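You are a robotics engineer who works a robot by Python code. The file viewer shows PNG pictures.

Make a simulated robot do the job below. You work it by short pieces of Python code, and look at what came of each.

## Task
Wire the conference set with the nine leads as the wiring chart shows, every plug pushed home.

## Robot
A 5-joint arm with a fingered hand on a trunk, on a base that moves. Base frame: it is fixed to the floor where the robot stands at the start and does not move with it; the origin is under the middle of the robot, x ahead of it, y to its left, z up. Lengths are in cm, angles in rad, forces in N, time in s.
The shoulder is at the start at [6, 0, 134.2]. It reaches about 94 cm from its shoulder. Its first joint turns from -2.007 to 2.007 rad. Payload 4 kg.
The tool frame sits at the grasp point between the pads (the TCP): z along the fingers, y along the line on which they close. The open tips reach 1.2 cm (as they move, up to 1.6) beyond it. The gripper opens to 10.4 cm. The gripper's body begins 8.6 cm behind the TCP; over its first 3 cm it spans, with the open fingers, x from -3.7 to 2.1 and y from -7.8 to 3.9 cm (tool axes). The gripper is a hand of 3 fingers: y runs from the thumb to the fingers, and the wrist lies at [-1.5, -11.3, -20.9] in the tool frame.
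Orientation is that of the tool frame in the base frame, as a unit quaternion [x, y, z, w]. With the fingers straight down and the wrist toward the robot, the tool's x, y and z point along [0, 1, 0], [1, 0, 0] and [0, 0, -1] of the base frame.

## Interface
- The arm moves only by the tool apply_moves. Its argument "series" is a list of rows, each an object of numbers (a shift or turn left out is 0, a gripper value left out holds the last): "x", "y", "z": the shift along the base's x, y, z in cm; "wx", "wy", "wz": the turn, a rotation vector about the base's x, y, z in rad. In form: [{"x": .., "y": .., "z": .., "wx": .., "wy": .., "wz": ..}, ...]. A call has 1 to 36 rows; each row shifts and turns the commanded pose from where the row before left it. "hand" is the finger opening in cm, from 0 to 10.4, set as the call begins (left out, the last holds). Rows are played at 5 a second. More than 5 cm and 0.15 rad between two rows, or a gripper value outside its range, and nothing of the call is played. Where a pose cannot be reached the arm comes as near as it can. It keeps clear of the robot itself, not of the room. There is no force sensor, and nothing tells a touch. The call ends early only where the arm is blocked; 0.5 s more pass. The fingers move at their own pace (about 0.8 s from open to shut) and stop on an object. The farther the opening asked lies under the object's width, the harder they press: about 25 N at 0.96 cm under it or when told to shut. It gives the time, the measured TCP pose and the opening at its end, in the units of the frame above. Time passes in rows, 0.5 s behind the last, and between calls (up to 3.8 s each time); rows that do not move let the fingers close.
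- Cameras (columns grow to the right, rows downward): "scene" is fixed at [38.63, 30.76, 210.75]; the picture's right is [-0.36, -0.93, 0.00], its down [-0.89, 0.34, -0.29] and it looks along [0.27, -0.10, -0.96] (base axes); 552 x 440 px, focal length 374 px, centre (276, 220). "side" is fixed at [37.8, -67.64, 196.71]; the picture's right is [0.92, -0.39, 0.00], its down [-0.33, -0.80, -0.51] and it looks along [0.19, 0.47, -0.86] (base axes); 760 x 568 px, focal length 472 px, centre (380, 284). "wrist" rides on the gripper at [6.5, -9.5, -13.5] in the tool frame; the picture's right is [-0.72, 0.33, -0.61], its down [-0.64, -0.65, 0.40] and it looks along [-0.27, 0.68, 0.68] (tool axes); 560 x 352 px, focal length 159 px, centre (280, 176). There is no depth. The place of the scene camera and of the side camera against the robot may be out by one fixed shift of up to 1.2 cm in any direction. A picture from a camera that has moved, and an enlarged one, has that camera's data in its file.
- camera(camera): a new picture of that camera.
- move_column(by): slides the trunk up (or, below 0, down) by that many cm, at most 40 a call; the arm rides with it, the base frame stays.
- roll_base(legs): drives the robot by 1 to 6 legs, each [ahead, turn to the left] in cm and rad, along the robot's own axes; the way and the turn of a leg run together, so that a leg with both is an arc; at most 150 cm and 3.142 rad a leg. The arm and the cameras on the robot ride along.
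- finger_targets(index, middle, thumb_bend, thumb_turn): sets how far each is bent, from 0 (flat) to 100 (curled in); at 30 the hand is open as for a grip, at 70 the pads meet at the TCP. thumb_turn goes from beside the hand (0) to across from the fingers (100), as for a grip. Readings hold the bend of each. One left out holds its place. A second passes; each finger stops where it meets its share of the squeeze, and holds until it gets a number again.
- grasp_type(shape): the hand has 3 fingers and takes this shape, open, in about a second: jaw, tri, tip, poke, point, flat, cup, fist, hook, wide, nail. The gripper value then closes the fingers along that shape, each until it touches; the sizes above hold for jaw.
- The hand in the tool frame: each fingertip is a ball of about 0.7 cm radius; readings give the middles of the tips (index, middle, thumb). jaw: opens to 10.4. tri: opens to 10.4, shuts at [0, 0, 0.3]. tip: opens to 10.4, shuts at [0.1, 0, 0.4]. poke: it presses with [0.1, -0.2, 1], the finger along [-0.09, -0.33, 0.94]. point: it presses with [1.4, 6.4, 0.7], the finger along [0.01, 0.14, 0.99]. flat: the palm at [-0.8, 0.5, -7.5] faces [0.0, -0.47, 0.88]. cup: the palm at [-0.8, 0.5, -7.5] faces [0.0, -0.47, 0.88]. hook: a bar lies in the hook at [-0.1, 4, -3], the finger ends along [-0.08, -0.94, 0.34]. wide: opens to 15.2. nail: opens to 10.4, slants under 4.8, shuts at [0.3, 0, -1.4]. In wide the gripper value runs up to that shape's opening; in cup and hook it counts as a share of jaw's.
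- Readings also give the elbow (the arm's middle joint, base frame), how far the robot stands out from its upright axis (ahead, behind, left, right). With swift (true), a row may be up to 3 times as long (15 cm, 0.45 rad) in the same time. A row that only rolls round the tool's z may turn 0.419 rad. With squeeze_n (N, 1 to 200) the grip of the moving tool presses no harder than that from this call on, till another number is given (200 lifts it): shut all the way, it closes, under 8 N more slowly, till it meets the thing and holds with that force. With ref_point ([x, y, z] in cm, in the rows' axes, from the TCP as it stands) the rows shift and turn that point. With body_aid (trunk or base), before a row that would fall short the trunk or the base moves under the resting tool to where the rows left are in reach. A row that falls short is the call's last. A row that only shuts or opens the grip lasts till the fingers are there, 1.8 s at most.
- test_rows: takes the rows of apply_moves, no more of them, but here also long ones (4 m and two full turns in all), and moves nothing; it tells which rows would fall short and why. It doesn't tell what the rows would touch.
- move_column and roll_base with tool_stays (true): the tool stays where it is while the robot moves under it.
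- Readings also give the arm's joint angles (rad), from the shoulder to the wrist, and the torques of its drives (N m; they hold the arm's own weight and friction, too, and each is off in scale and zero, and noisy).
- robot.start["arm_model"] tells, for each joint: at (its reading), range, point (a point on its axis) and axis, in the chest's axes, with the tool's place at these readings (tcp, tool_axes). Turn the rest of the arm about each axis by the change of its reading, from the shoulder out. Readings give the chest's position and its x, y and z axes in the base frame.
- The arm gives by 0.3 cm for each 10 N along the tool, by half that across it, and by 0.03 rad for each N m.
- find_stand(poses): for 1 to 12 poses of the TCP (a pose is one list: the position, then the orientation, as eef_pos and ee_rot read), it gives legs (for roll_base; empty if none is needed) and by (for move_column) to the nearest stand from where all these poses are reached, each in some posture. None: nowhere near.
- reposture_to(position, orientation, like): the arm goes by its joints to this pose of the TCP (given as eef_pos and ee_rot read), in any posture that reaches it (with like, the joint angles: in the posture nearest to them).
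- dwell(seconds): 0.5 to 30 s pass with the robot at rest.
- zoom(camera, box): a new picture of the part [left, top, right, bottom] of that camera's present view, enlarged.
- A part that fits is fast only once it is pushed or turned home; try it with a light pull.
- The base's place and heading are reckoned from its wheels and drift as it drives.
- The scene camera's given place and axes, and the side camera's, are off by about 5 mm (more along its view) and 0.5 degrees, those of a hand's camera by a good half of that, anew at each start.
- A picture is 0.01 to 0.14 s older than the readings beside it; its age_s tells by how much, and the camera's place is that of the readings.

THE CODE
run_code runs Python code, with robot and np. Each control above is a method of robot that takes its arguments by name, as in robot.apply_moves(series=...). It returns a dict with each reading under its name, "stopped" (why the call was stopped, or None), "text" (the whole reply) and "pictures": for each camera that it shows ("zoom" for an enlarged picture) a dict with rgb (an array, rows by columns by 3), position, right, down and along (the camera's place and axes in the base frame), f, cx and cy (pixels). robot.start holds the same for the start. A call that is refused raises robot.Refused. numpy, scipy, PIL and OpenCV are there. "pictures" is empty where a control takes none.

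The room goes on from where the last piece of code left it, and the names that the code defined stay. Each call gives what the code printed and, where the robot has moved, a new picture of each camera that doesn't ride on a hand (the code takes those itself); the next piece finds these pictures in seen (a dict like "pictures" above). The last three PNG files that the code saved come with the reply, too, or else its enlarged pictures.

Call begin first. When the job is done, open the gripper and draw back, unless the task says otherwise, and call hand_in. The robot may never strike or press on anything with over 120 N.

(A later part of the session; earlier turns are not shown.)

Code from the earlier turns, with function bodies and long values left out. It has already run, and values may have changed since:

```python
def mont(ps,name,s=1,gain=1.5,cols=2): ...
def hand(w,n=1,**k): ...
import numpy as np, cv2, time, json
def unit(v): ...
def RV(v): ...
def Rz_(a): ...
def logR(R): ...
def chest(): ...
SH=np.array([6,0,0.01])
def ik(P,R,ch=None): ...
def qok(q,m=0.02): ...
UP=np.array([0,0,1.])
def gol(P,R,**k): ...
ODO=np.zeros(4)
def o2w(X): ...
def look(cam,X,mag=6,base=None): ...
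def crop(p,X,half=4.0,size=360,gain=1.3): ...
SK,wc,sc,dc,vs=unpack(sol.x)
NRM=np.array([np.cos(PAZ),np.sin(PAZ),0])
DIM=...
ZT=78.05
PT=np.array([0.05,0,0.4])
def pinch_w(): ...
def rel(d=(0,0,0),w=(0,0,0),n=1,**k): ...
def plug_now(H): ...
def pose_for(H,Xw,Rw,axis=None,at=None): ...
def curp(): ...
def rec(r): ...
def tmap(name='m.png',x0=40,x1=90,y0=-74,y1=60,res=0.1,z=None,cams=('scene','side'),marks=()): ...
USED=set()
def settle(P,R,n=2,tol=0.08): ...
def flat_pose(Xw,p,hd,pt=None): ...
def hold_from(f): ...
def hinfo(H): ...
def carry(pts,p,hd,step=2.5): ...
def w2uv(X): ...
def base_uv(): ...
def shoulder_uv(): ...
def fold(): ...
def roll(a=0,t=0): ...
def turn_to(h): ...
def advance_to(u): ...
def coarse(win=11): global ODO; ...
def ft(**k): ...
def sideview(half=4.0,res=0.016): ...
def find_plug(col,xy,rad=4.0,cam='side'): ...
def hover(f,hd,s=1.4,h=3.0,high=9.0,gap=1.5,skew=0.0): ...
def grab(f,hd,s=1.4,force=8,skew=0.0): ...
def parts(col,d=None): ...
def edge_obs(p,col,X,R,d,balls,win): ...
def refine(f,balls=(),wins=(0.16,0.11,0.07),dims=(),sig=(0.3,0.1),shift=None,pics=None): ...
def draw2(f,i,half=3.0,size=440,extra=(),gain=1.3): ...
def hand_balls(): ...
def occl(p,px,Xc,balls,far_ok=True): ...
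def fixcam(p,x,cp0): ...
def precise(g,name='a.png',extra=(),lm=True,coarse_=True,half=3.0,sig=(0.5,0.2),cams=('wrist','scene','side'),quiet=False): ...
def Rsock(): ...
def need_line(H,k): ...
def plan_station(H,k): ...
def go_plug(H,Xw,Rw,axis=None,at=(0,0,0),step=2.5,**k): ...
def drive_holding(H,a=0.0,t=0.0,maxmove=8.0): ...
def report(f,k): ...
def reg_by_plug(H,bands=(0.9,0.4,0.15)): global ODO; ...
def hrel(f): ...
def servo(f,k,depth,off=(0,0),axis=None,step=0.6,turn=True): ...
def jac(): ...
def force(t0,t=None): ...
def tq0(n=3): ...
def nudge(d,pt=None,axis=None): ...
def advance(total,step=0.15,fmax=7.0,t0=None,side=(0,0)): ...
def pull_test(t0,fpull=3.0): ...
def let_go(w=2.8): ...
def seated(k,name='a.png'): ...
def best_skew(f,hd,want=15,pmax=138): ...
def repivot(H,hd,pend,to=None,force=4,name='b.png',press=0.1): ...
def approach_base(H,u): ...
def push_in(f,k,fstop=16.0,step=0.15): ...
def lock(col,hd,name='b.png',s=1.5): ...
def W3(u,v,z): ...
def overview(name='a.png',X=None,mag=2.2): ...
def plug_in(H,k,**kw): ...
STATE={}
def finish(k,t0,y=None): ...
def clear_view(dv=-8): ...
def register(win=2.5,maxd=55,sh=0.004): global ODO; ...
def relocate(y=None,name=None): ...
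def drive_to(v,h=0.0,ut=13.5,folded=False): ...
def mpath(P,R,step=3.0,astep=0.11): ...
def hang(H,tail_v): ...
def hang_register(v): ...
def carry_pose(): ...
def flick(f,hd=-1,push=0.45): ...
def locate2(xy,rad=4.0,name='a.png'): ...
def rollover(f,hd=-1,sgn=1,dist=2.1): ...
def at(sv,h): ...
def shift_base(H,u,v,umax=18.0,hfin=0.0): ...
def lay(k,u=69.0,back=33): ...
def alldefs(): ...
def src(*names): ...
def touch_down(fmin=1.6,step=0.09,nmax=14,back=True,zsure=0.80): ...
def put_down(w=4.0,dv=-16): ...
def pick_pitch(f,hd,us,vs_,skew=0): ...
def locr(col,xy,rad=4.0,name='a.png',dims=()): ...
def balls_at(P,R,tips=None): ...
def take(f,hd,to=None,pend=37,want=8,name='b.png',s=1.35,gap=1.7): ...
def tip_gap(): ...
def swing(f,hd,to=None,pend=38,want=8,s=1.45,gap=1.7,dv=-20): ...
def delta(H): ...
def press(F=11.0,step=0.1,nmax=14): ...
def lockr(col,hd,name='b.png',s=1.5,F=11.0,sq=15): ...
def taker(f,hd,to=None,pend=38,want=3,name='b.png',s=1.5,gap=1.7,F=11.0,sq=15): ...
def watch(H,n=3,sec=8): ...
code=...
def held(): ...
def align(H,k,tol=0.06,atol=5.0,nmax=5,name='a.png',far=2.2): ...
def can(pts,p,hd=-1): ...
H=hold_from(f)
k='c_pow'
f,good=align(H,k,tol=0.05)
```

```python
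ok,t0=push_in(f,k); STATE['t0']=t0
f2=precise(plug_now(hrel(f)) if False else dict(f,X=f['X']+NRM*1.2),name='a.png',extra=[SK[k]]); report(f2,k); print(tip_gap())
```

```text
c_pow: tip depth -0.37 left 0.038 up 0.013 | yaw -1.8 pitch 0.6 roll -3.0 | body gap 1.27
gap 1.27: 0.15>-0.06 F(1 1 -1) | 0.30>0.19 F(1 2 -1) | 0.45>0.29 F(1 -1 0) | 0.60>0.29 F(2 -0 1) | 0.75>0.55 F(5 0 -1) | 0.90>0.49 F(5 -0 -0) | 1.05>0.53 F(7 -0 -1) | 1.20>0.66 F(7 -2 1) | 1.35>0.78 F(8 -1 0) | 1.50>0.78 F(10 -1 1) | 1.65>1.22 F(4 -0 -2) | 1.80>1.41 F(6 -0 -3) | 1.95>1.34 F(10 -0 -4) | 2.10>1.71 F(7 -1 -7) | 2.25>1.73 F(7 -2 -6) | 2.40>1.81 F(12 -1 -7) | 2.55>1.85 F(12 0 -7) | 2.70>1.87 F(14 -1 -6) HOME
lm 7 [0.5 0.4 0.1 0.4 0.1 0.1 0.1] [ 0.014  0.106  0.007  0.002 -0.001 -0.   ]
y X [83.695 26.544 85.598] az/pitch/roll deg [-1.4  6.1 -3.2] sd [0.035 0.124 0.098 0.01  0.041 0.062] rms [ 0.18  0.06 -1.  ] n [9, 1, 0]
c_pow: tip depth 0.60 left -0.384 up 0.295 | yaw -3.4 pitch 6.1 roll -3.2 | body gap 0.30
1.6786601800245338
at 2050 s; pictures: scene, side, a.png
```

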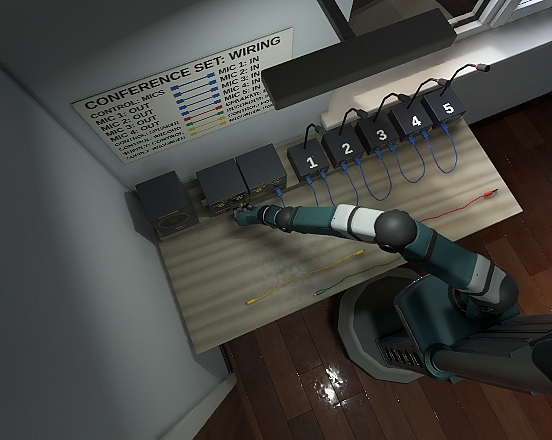

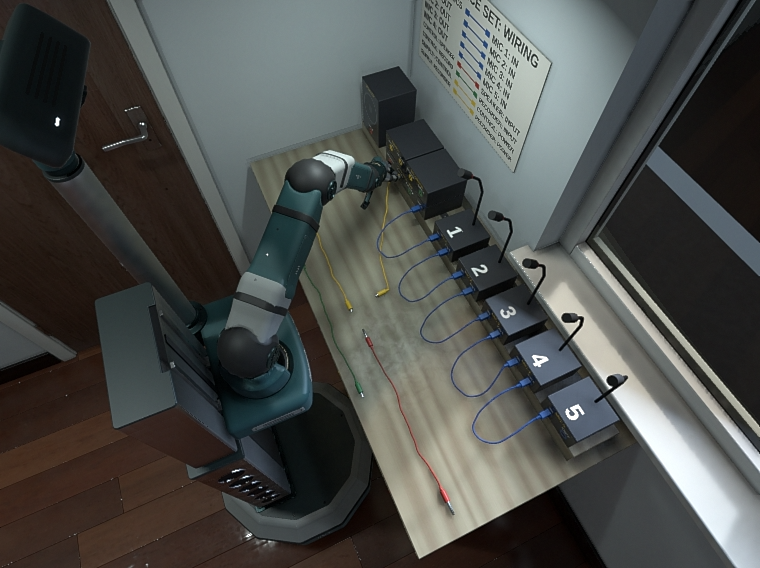

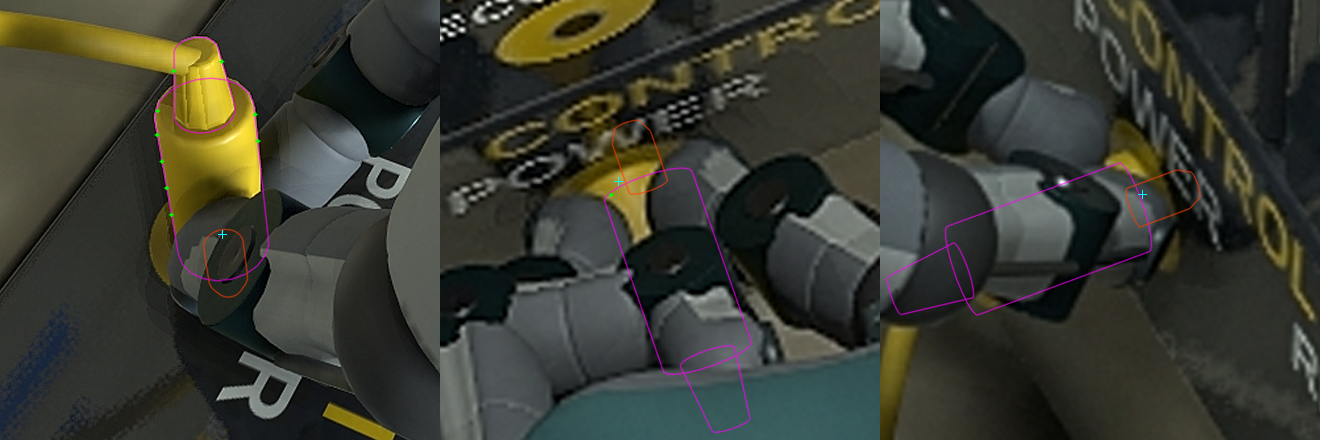

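```python
src('let_go','seated','pull_test','nudge','force')
nudge([-0.35,0,0]); hand(2.8,squeeze_n=5); rel(n=1)
Pc,Rc=curp(); gol(Pc+Rz_(-ODO[3])@(-NRM*2+UP*3),Rc); Pc,Rc=curp(); gol(Pc+Rz_(-ODO[3])@(-NRM*3+UP*3),Rc)
def seatr(k,col,name='b.png',g0=0.15):
    d=DIM[col]; g=dict(X=SK[k]-NRM*g0,R=Rsock(),col=col,d=d)
    f=precise(g,name=name,extra=[SK[k]],sig=(0.4,0.1)); report(f,k); return f
fs=seatr('c_pow','y')
```

```text
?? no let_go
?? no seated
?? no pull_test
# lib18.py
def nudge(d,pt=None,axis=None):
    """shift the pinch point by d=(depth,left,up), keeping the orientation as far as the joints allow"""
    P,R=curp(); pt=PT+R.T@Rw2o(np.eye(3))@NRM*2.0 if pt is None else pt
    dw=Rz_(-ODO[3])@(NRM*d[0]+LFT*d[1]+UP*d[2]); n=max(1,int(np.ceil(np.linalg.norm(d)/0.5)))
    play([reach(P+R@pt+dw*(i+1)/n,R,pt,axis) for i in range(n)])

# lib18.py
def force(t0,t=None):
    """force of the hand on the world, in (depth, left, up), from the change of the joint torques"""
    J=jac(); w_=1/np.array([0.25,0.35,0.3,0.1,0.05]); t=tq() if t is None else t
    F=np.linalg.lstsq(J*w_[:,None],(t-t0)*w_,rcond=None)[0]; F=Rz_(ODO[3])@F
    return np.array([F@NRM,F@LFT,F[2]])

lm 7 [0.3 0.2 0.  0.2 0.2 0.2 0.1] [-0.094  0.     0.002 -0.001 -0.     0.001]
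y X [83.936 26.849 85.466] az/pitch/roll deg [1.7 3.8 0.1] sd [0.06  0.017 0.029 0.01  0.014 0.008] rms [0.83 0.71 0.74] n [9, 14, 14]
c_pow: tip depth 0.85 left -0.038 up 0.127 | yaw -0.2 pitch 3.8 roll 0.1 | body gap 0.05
at 2055 s; pictures: scene, side, b.png
```

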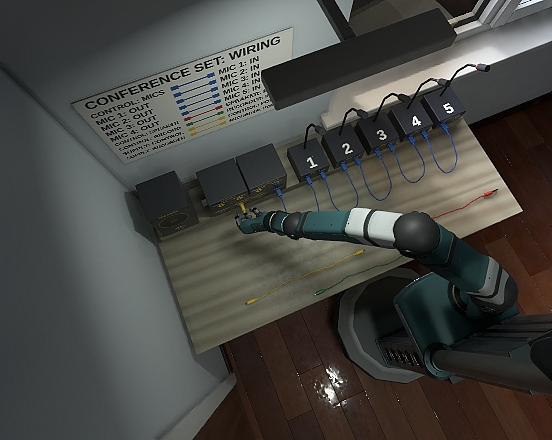

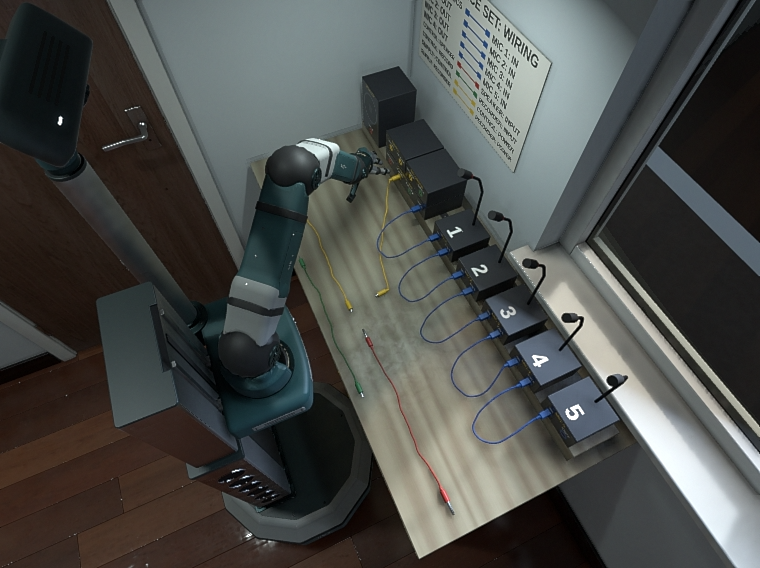

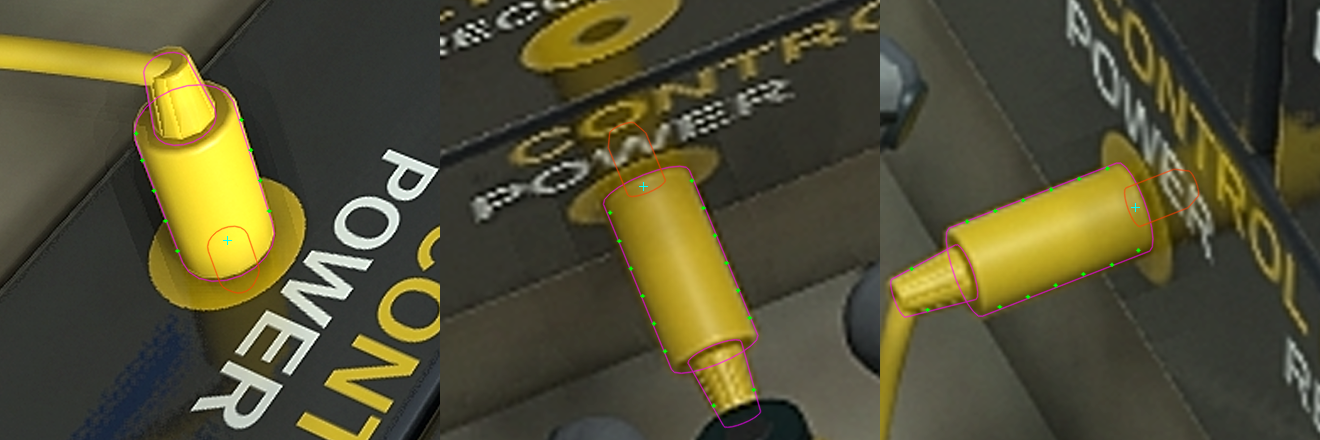

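```python
code='''
def pinch_pose(Xw,p=40,hd=-1):
    """pose with the pinch at Xw and the plug axis (pitch p in the hand) along NRM"""
    a=np.array([np.sin(np.radians(p))*(-1 if hd==-1 else 1),0,np.cos(np.radians(p))])
    Rp=np.c_[a,[0,1,0],np.cross(a,[0,1,0])]
    Hh=dict(X=PT.copy(),R=Rp); Rw=Rsock()
    if (Rw@Rp.T)[2,2]>0: Rw=Rw@RV([np.pi,0,0])
    return pose_for(Hh,Xw,Rw,'roll',(0,0,0))
def push_pull(Fp=13.0,Fl=3.0):
    t0=tq0(); p0=pinch_w(); log=[]
    for i in range(9):
        nudge([0.15,0,0]); F=force(t0); log.append('%.2f F%.0f'%((pinch_w()-p0)@NRM,F[0]))
        if F[0]>Fp: break
    log.append('| pull')
    for i in range(10):
        nudge([-0.2 if F[0]>4 else -0.12,0,0]); F=force(t0); log.append('%.2f F%.0f'%((pinch_w()-p0)@NRM,F[0]))
        if F[0]<-Fl: break
    log.append('| press')
    for i in range(8):
        nudge([0.15,0,0]); F=force(t0); log.append('%.2f F%.0f'%((pinch_w()-p0)@NRM,F[0]))
        if F[0]>7: break
    nudge([-0.03*(F[0]-1),0,0]); print(*log,'tips %.2f'%tip_gap())
def withdraw():
    hand(2.8,squeeze_n=5); rel(n=1)
    Pc,Rc=curp(); gol(Pc+Rz_(-ODO[3])@(-NRM*2+UP*3),Rc); Pc,Rc=curp(); gol(Pc+Rz_(-ODO[3])@(-NRM*3+UP*3),Rc)
def regrip(k,s=1.7,p=42,sq=20,dz=-0.05):
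    X=SK[k]-NRM*s+UP*dz
    gol(*pinch_pose(X+UP*2.8-NRM*1.5,p),step=1.0); P,R=pinch_pose(X,p); gol(P,R,step=0.6); settle(P,R,1)
    hand(0,squeeze_n=sq); rel(n=2); print('tips %.2f'%tip_gap(),w2uv(pinch_w()),pinch_w()[2])
def seatr(k,col,name='b.png',g0=0.1):
    d=DIM[col]; g=dict(X=SK[k]-NRM*g0,R=Rsock(),col=col,d=d)
    f=precise(g,name=name,extra=[SK[k]],sig=(0.4,0.1)); report(f,k); return f
'''
open('lib42.py','w').write(code); exec(code)
P,R=pinch_pose(SK['c_pow']-NRM*1.7,42); print(ik(P,R), np.degrees(np.linalg.norm(logR(R@curp()[1].T))))
assert np.linalg.norm(logR(R@curp()[1].T))<0.3
regrip('c_pow'); 
mont([crop(look(c,pinch_w(),6 if c!='wrist' else 4),pinch_w(),3.5,400,1.6) for c in ('wrist','scene','side')],'a.png',1,1,3)
push_pull(); withdraw(); fs=seatr('c_pow','y')
```

```text
[-0.787  1.036  0.     1.413  0.    -0.283 -1.113] 4.919566544197053
tips 2.14 [83.214 24.01 ] 85.41572416124431
0.04 F2 -0.02 F4 0.03 F7 0.08 F9 0.16 F12 0.21 F14 | pull 0.19 F13 0.15 F8 0.11 F3 0.07 F2 0.03 F1 -0.05 F-1 -0.07 F-4 | press -0.04 F-0 0.00 F3 -0.02 F2 0.25 F8 tips 2.20
lm 7 [0.3 0.1 0.1 0.2 0.1 0.1 0.1] [-0.063 -0.044 -0.074 -0.     0.    -0.001]
y X [83.869 26.852 85.449] az/pitch/roll deg [1.5 2.6 0.1] sd [0.047 0.017 0.028 0.01  0.014 0.009] rms [0.63 0.78 0.73] n [10, 14, 14]
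c_pow: tip depth 0.78 left -0.037 up 0.091 | yaw -0.5 pitch 2.6 roll 0.1 | body gap 0.11
at 2073 s; pictures: scene, side, a.png, b.png
```

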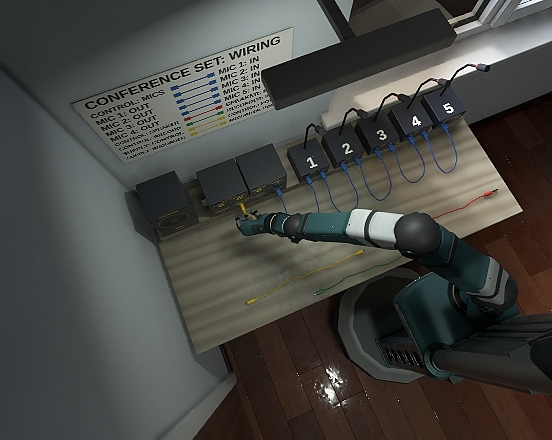

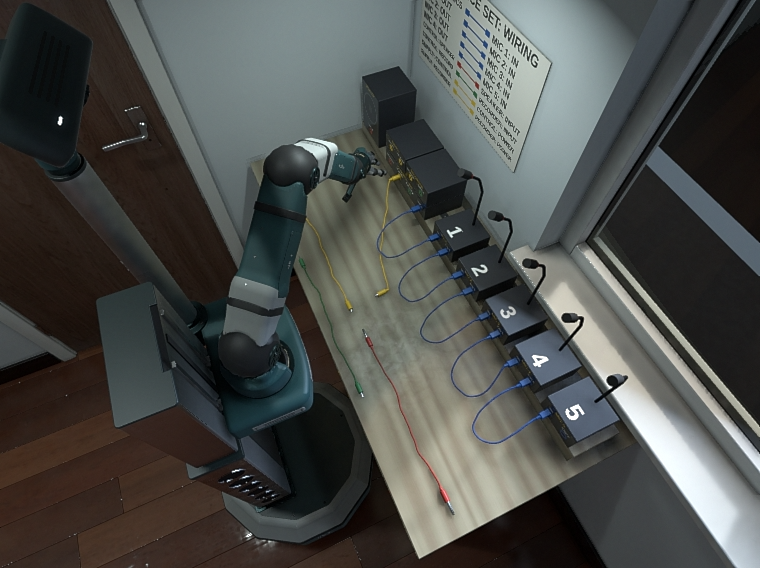

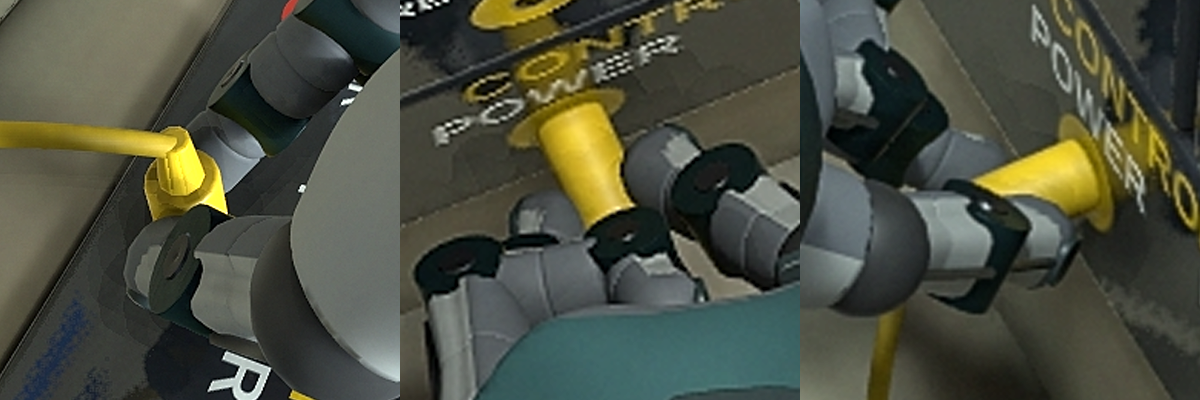

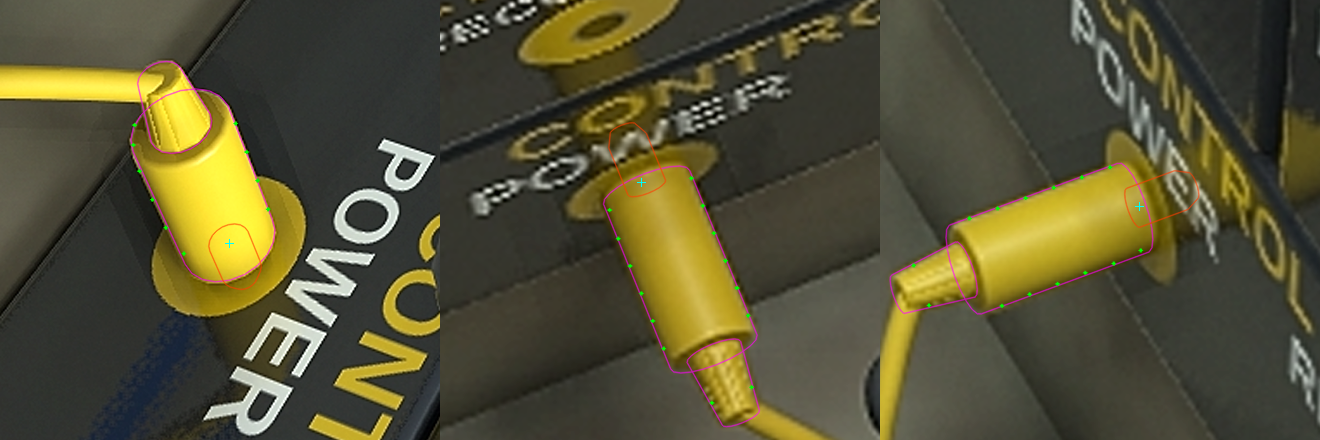

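```python
USED.add('c_pow')
rel([0,0,6],n=2)
drive_to(-46,ut=10)
relocate(-40)
clear_view(22)
fr=locr('r',(57,-61.7),3,dims=('L','W','nl','nw'))
print(pick_pitch(fr,-1,*shoulder_uv()))
```

```text
base (array([ 10.685, -45.492]), np.float64(0.018329618158688277))
2 0.99 [-1.1  0.2]; 3 0.97 [-1.   0.2]; 4 0.98 [-0.9  0.2]; 5 0.99 [-0.8  0.2]; coarse 0.007
register 9/9 shift [ 0.04  0.11 -0.05] rot [-0.001  0.001 -0.   ]
(array([  9.818, -45.724]), np.float64(0.023788185676546725)) [ 15.816 -45.581]
found [ 56.95 -61.45 -90.     0.83]
r X [ 57.073 -62.746  78.708] az/pitch/roll deg [-87.3  -0.4  -0. ] sd [0.01  0.011 0.022 0.01  0.012 0.004] rms [0.33 0.15] n [948, 2750]
r X [ 57.056 -62.733  78.609] az/pitch/roll deg [-87.3   0.   -0.1] sd [0.008 0.017 0.028 0.01  0.011 0.003] rms [0.35 0.28] n [24, 40]
{'L': np.float64(2.562), 'W': np.float64(1.31), 'nl': np.float64(2.993), 'nw': np.float64(0.616)}
(np.float64(64.96560020998922), np.float64(69.39376338672137))
at 2098 s; pictures: scene, side, a.png
```

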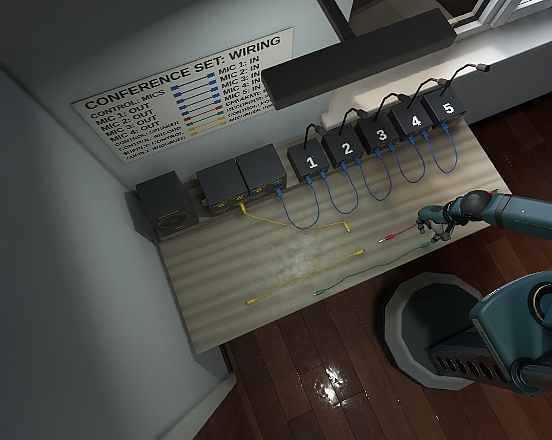

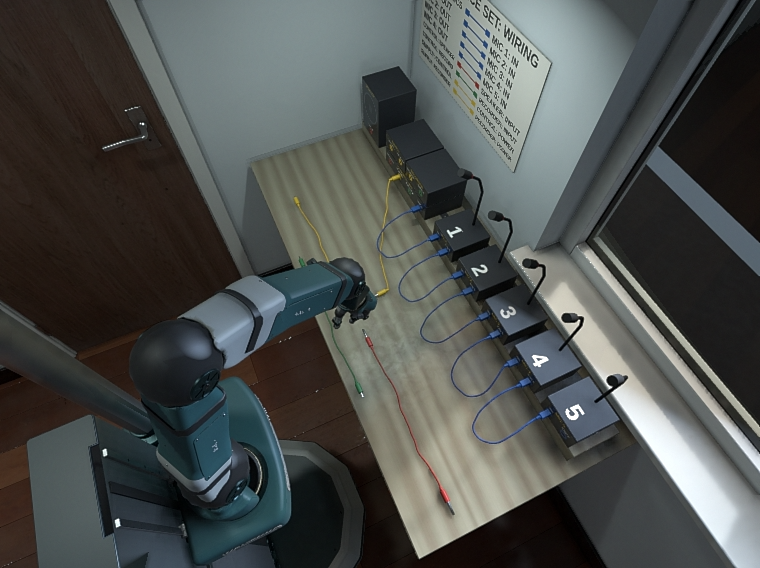

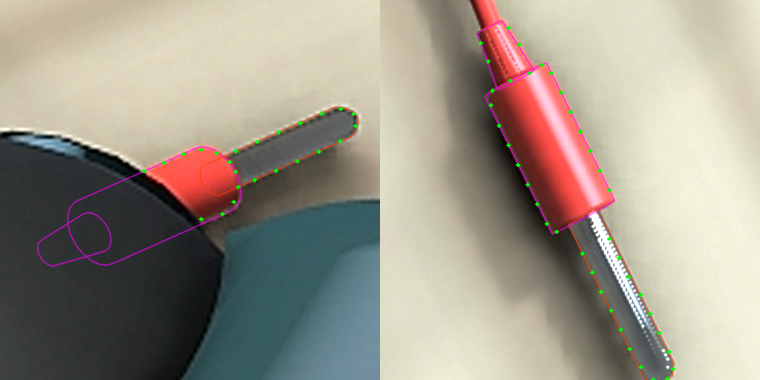

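```python
DIM['r'].update(L=2.54,W=1.31,H=1.31,nl=3.0,nw=0.62,cl=0.2,cw=0.11)
fr['d']=DIM['r']; fr['X'][2]=ZT+0.655
H=taker(fr,-1,to=(62,-58),want=0,s=1.6,pend=37)
H=watch(H,1,5)
```

```text
skew 0.0
p 70.4 q [ 0.431  0.628  0.     2.417  0.    -0.623 -0.535]
wrist sees it shifted by [-0.107 -0.069  0.011] n [5849] rms [0.19]
touch 1.11:0.3 1.04:0.5 0.97:-0.1 0.87:-0.6 0.82:2.1 0.82:1.9 0.80:4.7
t 2114.1 pos [56.31, -61.68, 79.33] w 1.13 bend [69.0, 95.0, 65.0, 100.0] tips [[0.08, 0.93, 0.3], [-0.79, -0.46, -4.9], [0.09, -1.32, 0.19]] stop None
pivot [ 70.128 -87.42 ] [ 37.169 -56.298] [ 61.899 -58.021  78.858]
t 2118.1 pos [61.29, -58.47, 79.14] w 1.04 bend [68.0, 98.0, 64.0, 100.0] tips [[0.05, 0.98, 0.42], [-0.8, -0.29, -5.47], [-0.03, -1.51, 0.31]] stop None
press 0.93:0.1 0.94:1.0 0.78:2.7 0.68:4.6 0.69:4.3 0.67:9.7 0.66:13.7
r X [ 62.833 -59.399  80.254] az/pitch/roll deg [-60.5   3.2   0.5] sd [0.01  0.011 0.031 0.01  0.012 0.004] rms [0.08 0.16 0.21] n [1001, 384, 1668]
r X [ 62.801 -59.378  80.207] az/pitch/roll deg [-59.9   0.    0.6] sd [0.009 0.01  0.022 0.01  0.003 0.002] rms [0.52 0.46 0.45] n [9, 22, 32]
in hand: X [-0.745 -0.267  1.869] p 37.1 skew -3.7 roll -0.7
delta,s (0.2, 1.75) tips 2.31
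in hand: X [-0.806 -0.22   1.857] p 37.7 skew -1.6 roll -1.1
   delta,s (0.15, 1.74) tips 2.37 [[0.14, 0.91, 0.42], [0.13, -1.46, 0.35]] [7, 23, 32]
at 2130 s; pictures: scene, side, b.png
```

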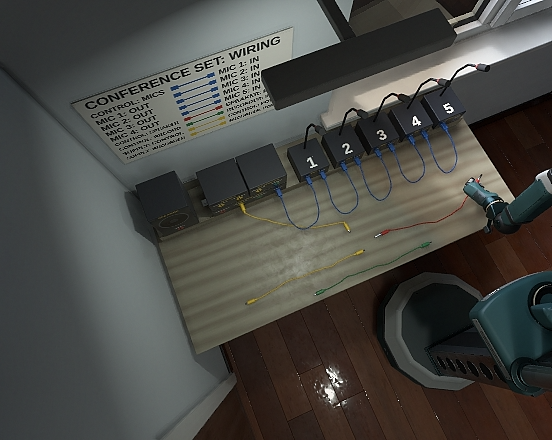

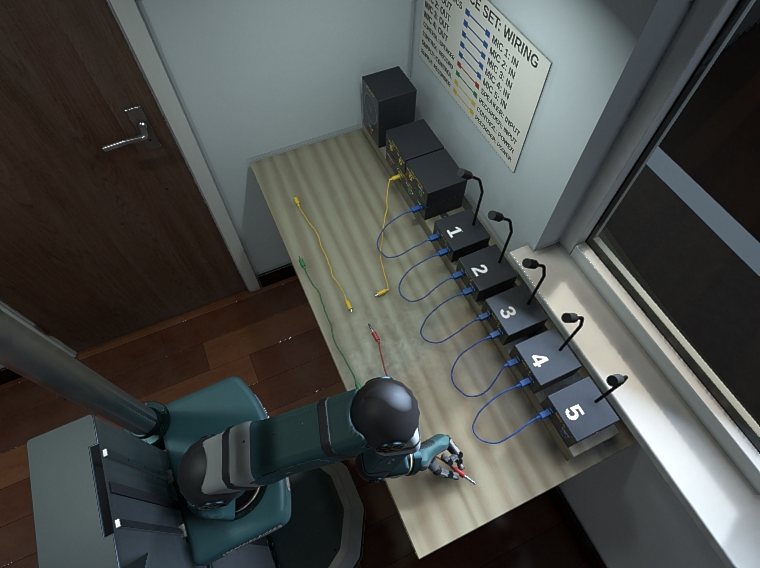

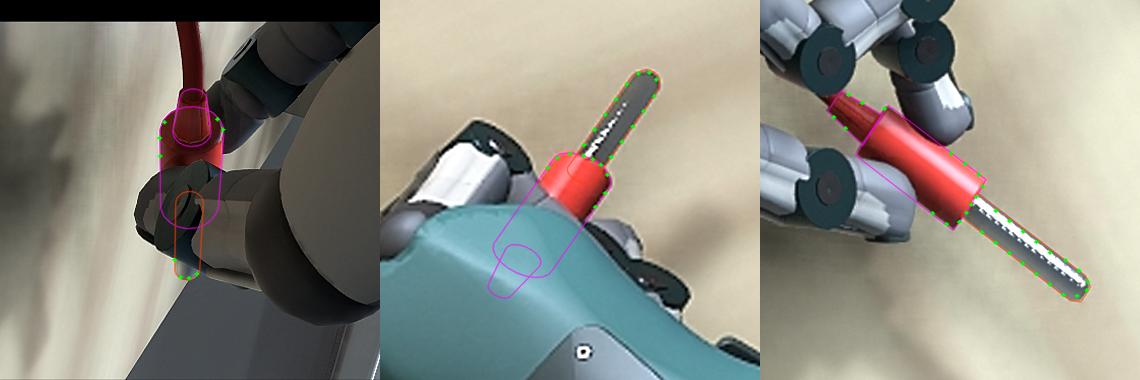

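```python
code='''
def hang2(tail_v,ztop=127,u1=66):
    u,v=w2uv(pinch_w()); vm=tail_v+np.sign(v-tail_v)*8
    pts=[W3(u,v+(vm-v)*0.15,90),W3(u1,v+(vm-v)*0.7,107),W3(u1,vm,ztop-8),W3(u1,vm,ztop)]
    assert all(can(pts,30)),can(pts,30)
    carry(pts,np.radians(30),-1,step=2.0); rec(robot.dwell(seconds=1.5)); held()
def carry_pose2(z=127):
    c,A=chest(); S=c+A@SH; X=S+A@np.array([52,8,0]); X[2]=z
    carry([o2w(X)],np.radians(30),-1,step=2.0); rec(robot.dwell(seconds=1)); held()
def hang_register2(v,z=127):
    carry([W3(70,v,z)],np.radians(34),-1,step=2.0); rec(robot.dwell(seconds=1.5)); coarse(); out=register(sh=0.03,maxd=68); print(base_uv(),shoulder_uv()); held()
    if out is None: raise RuntimeError('registration failed')
def lay_pts(k,ut,vt,Lh,zend=90,uend=73):
    """tail tip touches down at (ut,vt); the hand then swings on an arc to the front of the socket"""
    vs=w2uv(SK[k])[1]; T=np.array([ut+2,vt]); E=np.array([uend,vs-2]); D=np.linalg.norm(E-T); e=(E-T)/D; h=zend-ZT
    aend=np.arctan2(D,h); Rend=np.hypot(D,h); pts=[W3(*T,ZT+Lh+2.5),W3(*T,ZT+Lh+0.3)]
    for t in (0.08,0.2,0.35,0.5,0.65,0.8,0.9,1.0):
        Rr=Lh-0.4-1.6*min(t/0.5,1); Rr=Rr+(Rend-(Lh-2))*t**2; al=aend*t
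        q=T+e*Rr*np.sin(al); pts.append(W3(q[0],q[1],ZT+Rr*np.cos(al)))
    return pts
def lay2(k,ut,vt,Lh,**kw):
    pts=lay_pts(k,ut,vt,Lh,**kw); ok=can(pts,33); assert all(ok),ok
    carry(pts[:2],np.radians(32),-1,step=1.5); rec(robot.dwell(seconds=4)); carry(pts[2:],np.radians(35),-1,step=1.2); held()
'''
open('lib43.py','w').write(code); exec(code)
hang2(-17); carry_pose2()
drive_to(-5,folded=True,ut=12)
hang_register2(3)
pts=lay_pts('spk_in',60,4,44.5); print(np.array([np.r_[w2uv(p_),p_[2]] for p_ in pts]).round(1), can(pts,33))
overview('a.png',X=pinch_w()-[0,0,25],mag=1.5)
```

```text
Traceback (most recent call last):
  File "code142", line 26, in <module>
    hang2(-17); carry_pose2()
    ~~~~~^^^^^
AssertionError: [False, True, True, True]
at 2130 s; pictures: none, as the robot has not moved
```

```python
pts=[W3(66,-56,88),W3(68,-36,107),W3(68,-26,119),W3(68,-26,127)]
print(can(pts,37),can(pts,32))
assert all(can(pts,34))
carry(pts,np.radians(32),-1,step=2.0); rec(robot.dwell(seconds=1.5)); held()
carry_pose2()
drive_to(-5,folded=True,ut=12)
hang_register2(3)
pts=lay_pts('spk_in',60,4,44.5); print(np.array([np.r_[w2uv(p_),p_[2]] for p_ in pts]).round(1), can(pts,33))
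overview('a.png',X=pinch_w()-[0,0,25],mag=1.5)
```

```text
[True, True, True, True] [True, True, True, True]
base (array([10.421, -6.255]), np.float64(-0.0323167466997103))
1 0.98 [ 2.  -0.3]; 2 0.99 [ 1.9 -0.3]; coarse -0.007
register 12/12 shift [-0.07  0.17 -0.02] rot [-0.    -0.    -0.001]
(array([12.341, -5.913]), np.float64(-0.040248876761968866)) [18.337 -6.154]
[[ 62.    4.  125. ]
 [ 62.    4.  122.8]
 [ 63.2   8.4 121.7]
 [ 64.9  14.7 120.1]
 [ 66.9  22.2 116.8]
 [ 68.8  28.9 112.2]
 [ 70.4  34.9 106.7]
 [ 71.7  39.9 100.1]
 [ 72.5  42.5  95.2]
 [ 73.   44.5  90. ]] [False, False, False, True, True, True, True, True, True, True]
at 2160 s; pictures: scene, side, a.png
```

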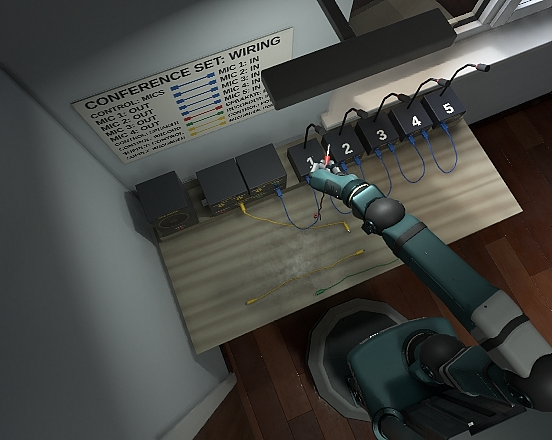

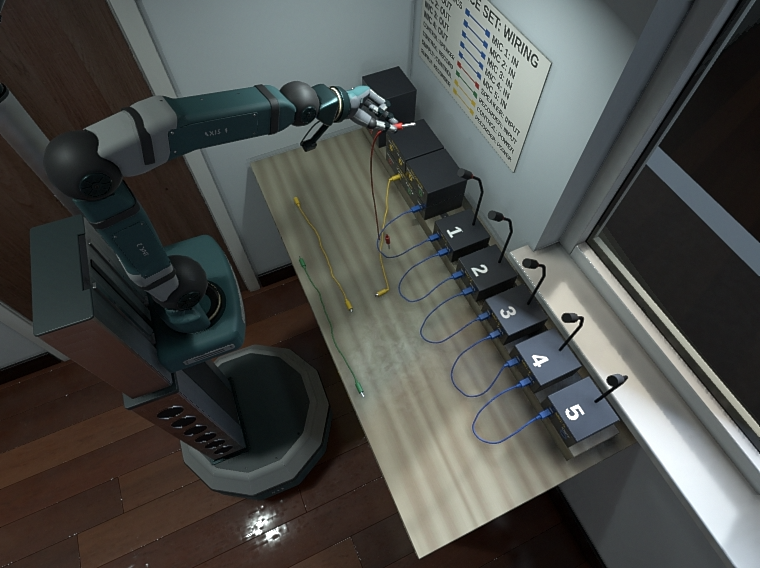

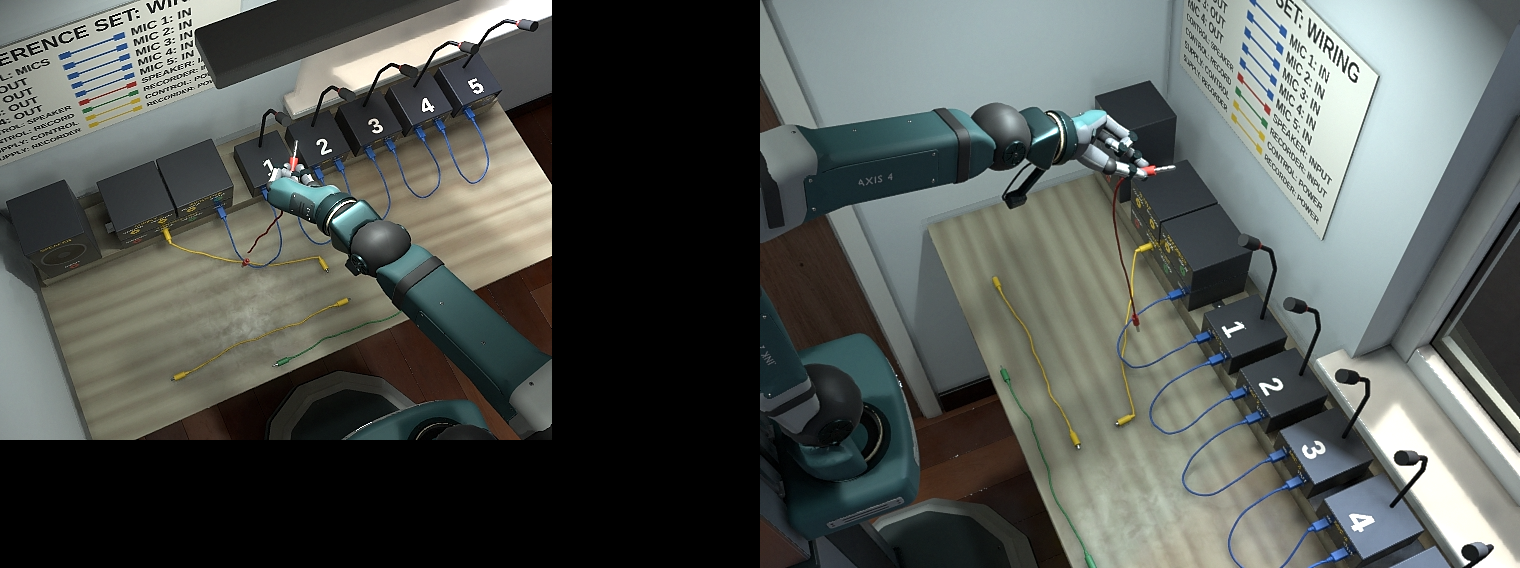

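```python
roll(-4)
lay2('spk_in',62,3,43.0,uend=71)
overview('b.png',X=W3(68,25,80),mag=2)
drive_holding(H,t=-base_uv()[1])
approach_base(H,22.2); held()
print(register(win=2))
f=precise(plug_now(H),name='c.png',half=4); H=hold_from(f); hinfo(H); print(delta(H),tip_gap()); plan_station(H,'spk_in')
```

```text
Traceback (most recent call last):
  File "code144", line 2, in <module>
    lay2('spk_in',62,3,43.0,uend=71)
    ~~~~^^^^^^^^^^^^^^^^^^^^^^^^^^^^
RuntimeError: plug lost, tips 0.80
at 2182 s; pictures: scene, side
```

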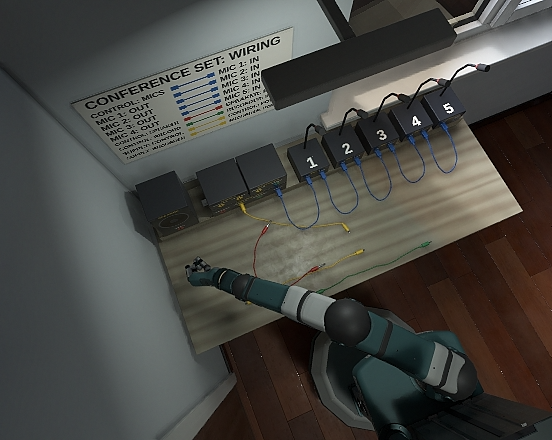

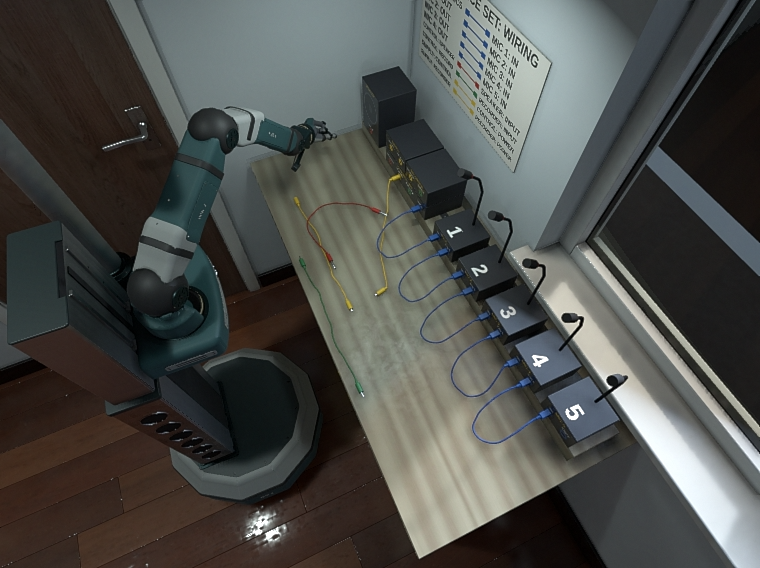

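```python
hand(3,squeeze_n=200)
rel([0,0,6],n=2); clear_view(30)
tmap('m.png',x0=42,x1=92,y0=-20,y1=58,res=0.08)
```

```text
at 2190 s; pictures: scene, side, m.png
```

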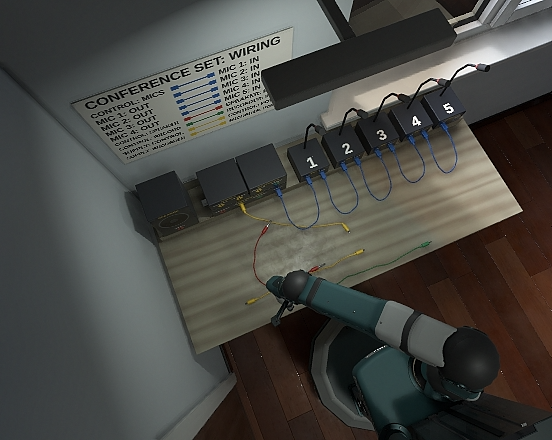

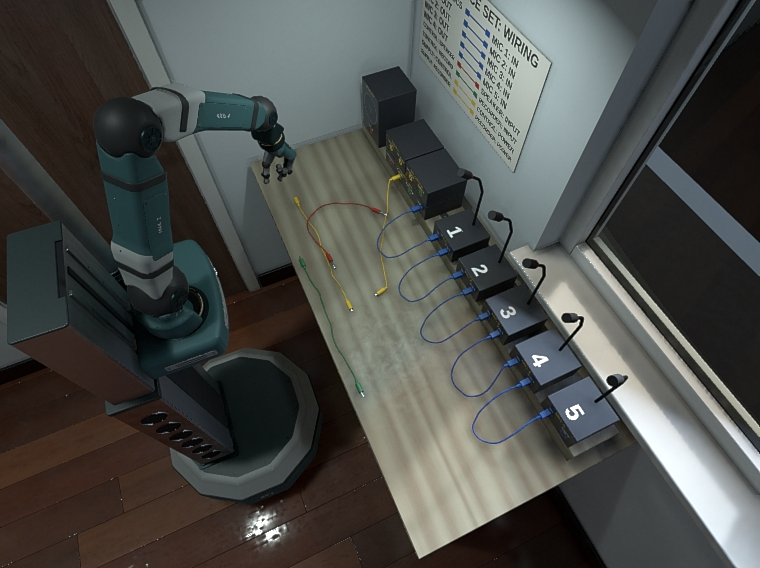

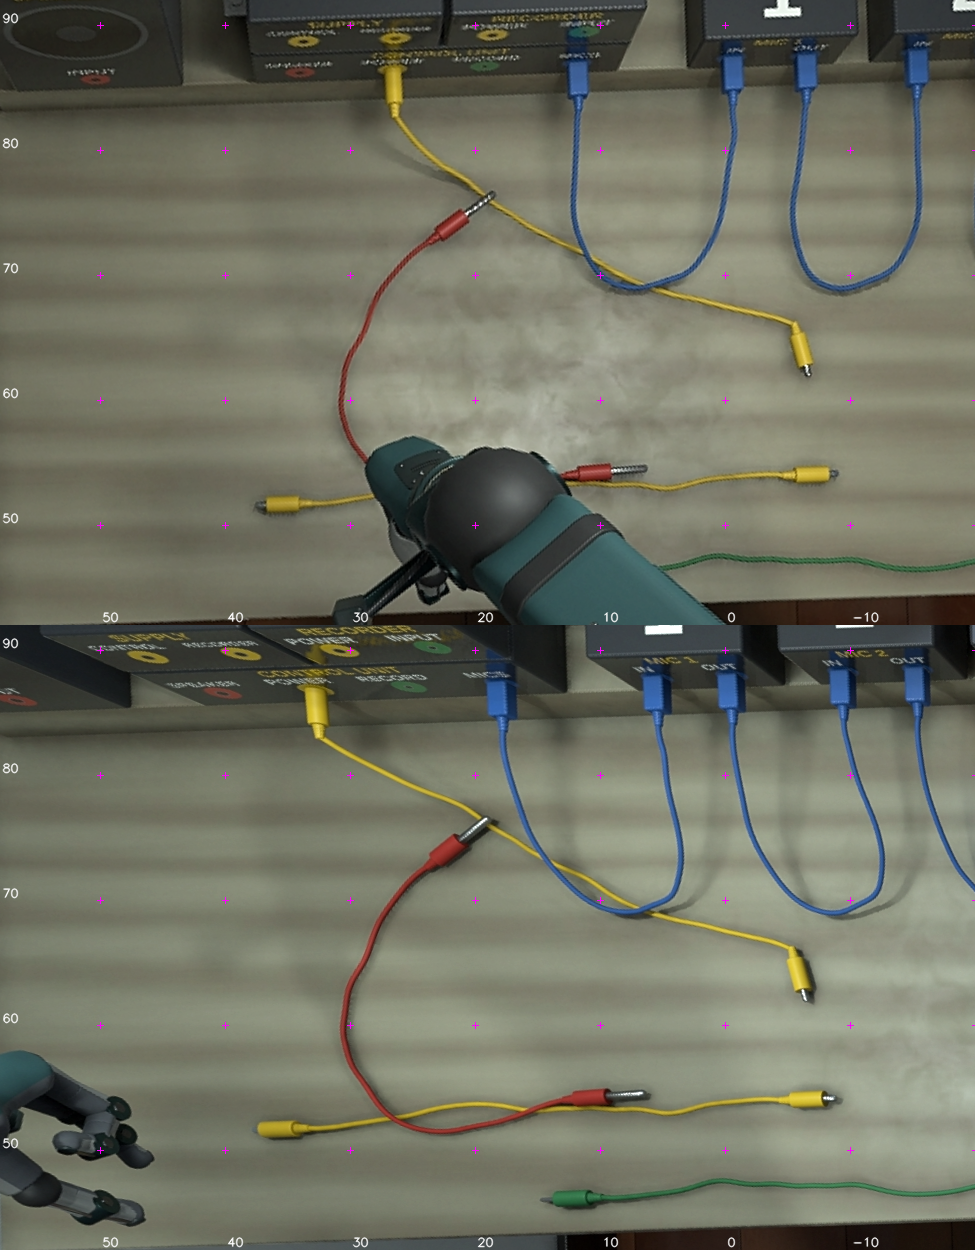

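```python
fold(); turn_to(0); roll(22.0-base_uv()[0][0])
relocate(12); clear_view(-22)
fr=locr('r',(74,22),3,name='c.png'); print(pick_pitch(fr,-1,*shoulder_uv()))
H=taker(fr,-1,to=(71.5,47),want=0,s=1.6,pend=38)
plan_station(H,'spk_in')
overview('a.png',X=W3(68,30,80),mag=2)
```

```text
1 0.99 [0.3 0. ]; 2 0.99 [ 0.3 -0.1]; 3 0.94 [ 0.3 -0.2]; coarse -0.0
register 12/12 shift [-0.24  0.27  0.11] rot [-0.    -0.     0.001]
(array([21.827, -5.614]), np.float64(0.0018357199962375503)) [27.827 -5.603]
found [ 73.85  22.   -54.     0.91]
r X [74.723 20.916 78.742] az/pitch/roll deg [-52.6   0.9   0.2] sd [0.013 0.013 0.021 0.01  0.011 0.007] rms [0.11 0.11] n [1081, 1306]
r X [74.7   20.891 78.799] az/pitch/roll deg [-54.    4.2   0.5] sd [0.01  0.01  0.021 0.01  0.007 0.003] rms [0.32 0.5 ] n [38, 35]
(np.float64(84.18895514934437), np.float64(85.60161149760447))
skew 0.0
p 84.9 q [-0.476  0.73   0.     2.041  0.    -0.281 -0.146]
wrist sees it shifted by [ 0.146  0.061 -0.003] n [5393] rms [0.04]
touch 0.97:0.3 0.83:0.3 0.83:0.3 0.83:-0.3 0.81:2.8 0.80:5.6
t 2216.8 pos [74.02, 21.17, 79.28] w 0.62 bend [66.0, 97.0, 67.0, 100.0] tips [[0.13, 1.02, 0.3], [-0.89, -0.41, -5.31], [0.05, -1.19, 0.31]] stop None
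pivot [ 84.881 -53.895] [38.468  8.502] [71.432 46.994 78.722]
t 2224.7 pos [71.65, 45.85, 79.01] w 0.6 bend [68.0, 97.0, 67.0, 100.0] tips [[0.12, 0.93, 0.31], [-0.88, -0.38, -5.41], [-0.04, -1.12, 0.26]] stop None
press 1.00:0.8 0.85:0.3 0.75:0.4 0.72:4.9 0.70:7.2 0.68:9.7 0.67:9.3 0.66:11.0 0.66:12.3
r X [72.861 47.2   80.099] az/pitch/roll deg [14.  -1.8 -0. ] sd [0.016 0.017 0.032 0.01  0.026 0.013] rms [0.14 0.29 0.16] n [565, 582, 449]
r X [72.851 47.189 80.076] az/pitch/roll deg [11.2 -0.4 -0.2] sd [0.011 0.013 0.022 0.01  0.006 0.004] rms [0.21 0.44 0.42] n [5, 22, 21]
in hand: X [-0.744 -0.113  1.634] p 37.9 skew 2.6 roll 0.1
delta,s (0.13, 1.55) tips 1.84
wrist [66.438 36.043 99.836] psi 41.2 now 47.2 shoulder (np.float64(27.8), np.float64(-5.6)) u for this v 18.8 dist 64.5
  u 24 v -1.1 dist 57.7  u 27 v 1.6 dist 53.8  u 30 v 4.2 dist 49.9
at 2233 s; pictures: scene, side, c.png, b.png, a.png
```

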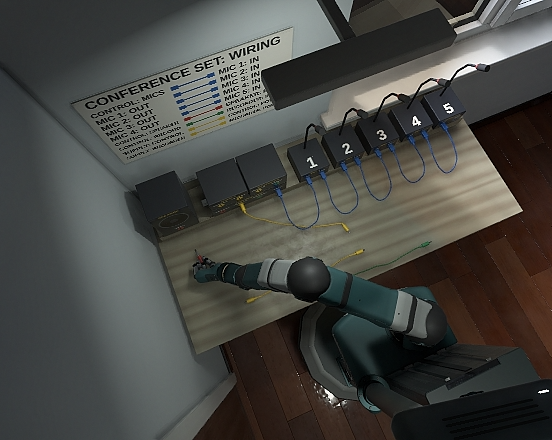

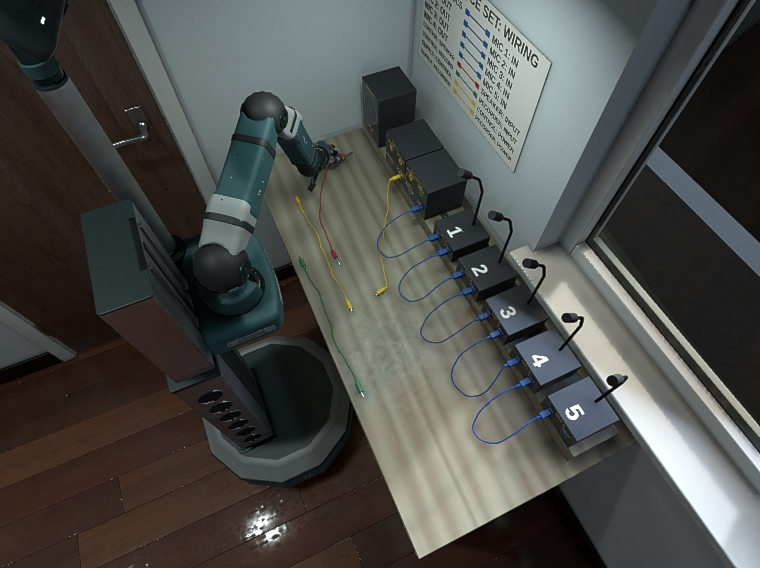

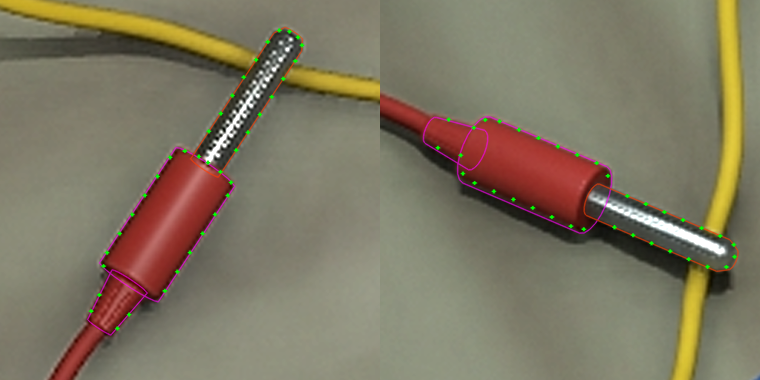

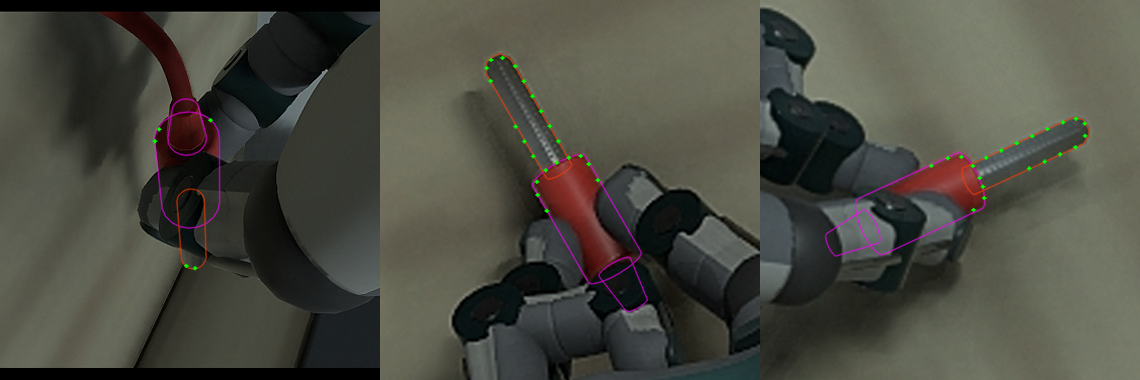

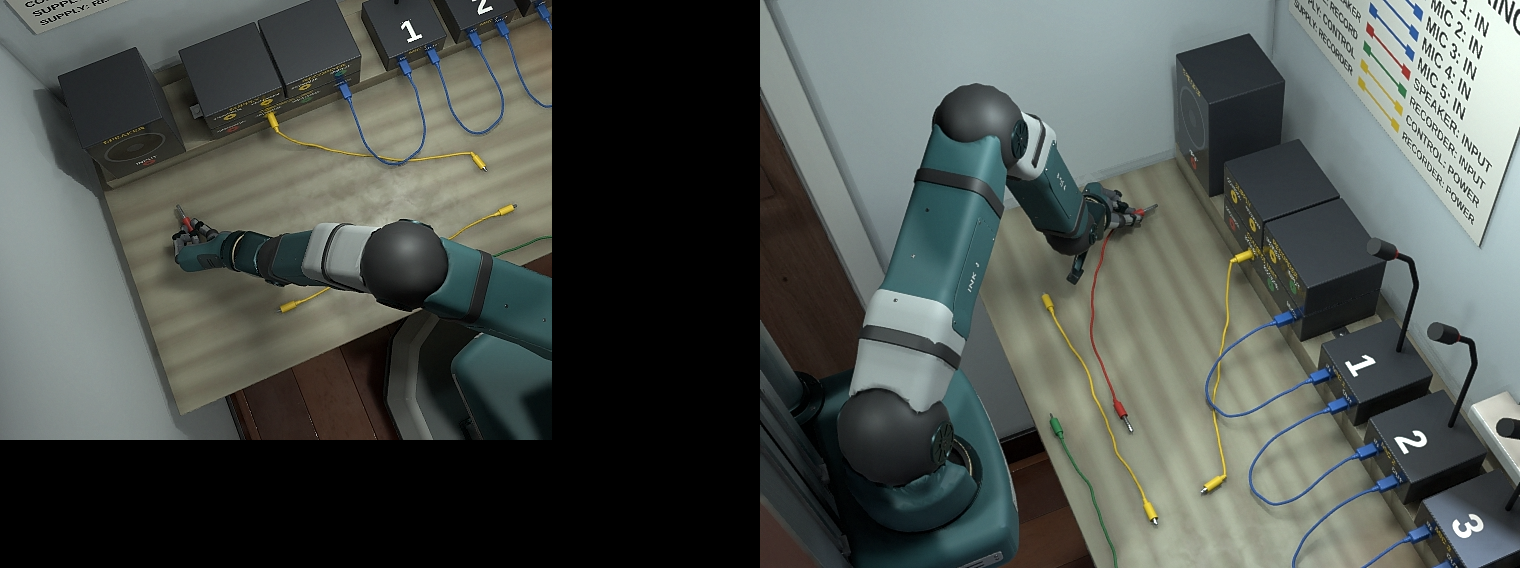

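```python
code='''
def held():
    if tip_gap()<1.6: raise RuntimeError('plug lost, tips %.2f'%tip_gap())
'''
open('lib44.py','w').write(code); exec(code)
roll(-6.5); print(tip_gap())
g=plug_now(H); go_plug(H,W3(70,46.5,85.4),g['R'],axis='roll'); print(tip_gap())
k='spk_in'
f,good=align(H,k,tol=0.05,far=1.6); STATE.update(f=f,k=k); print(good, ik(*curp()))
```

```text
1.9354844354837888
1.8204395073717776
spk_in: tip depth -2.24 left 0.510 up 0.455 | yaw 17.0 pitch -11.2 roll 9.8 | body gap 5.05
Traceback (most recent call last):
  File "code147", line 9, in <module>
    f,good=align(H,k,tol=0.05,far=1.6); STATE.update(f=f,k=k); print(good, ik(*curp()))
           ~~~~~^^^^^^^^^^^^^^^^^^^^^^
RuntimeError: doubtful fit [8, 4, 9]
at 2238 s; pictures: scene, side, a.png
```

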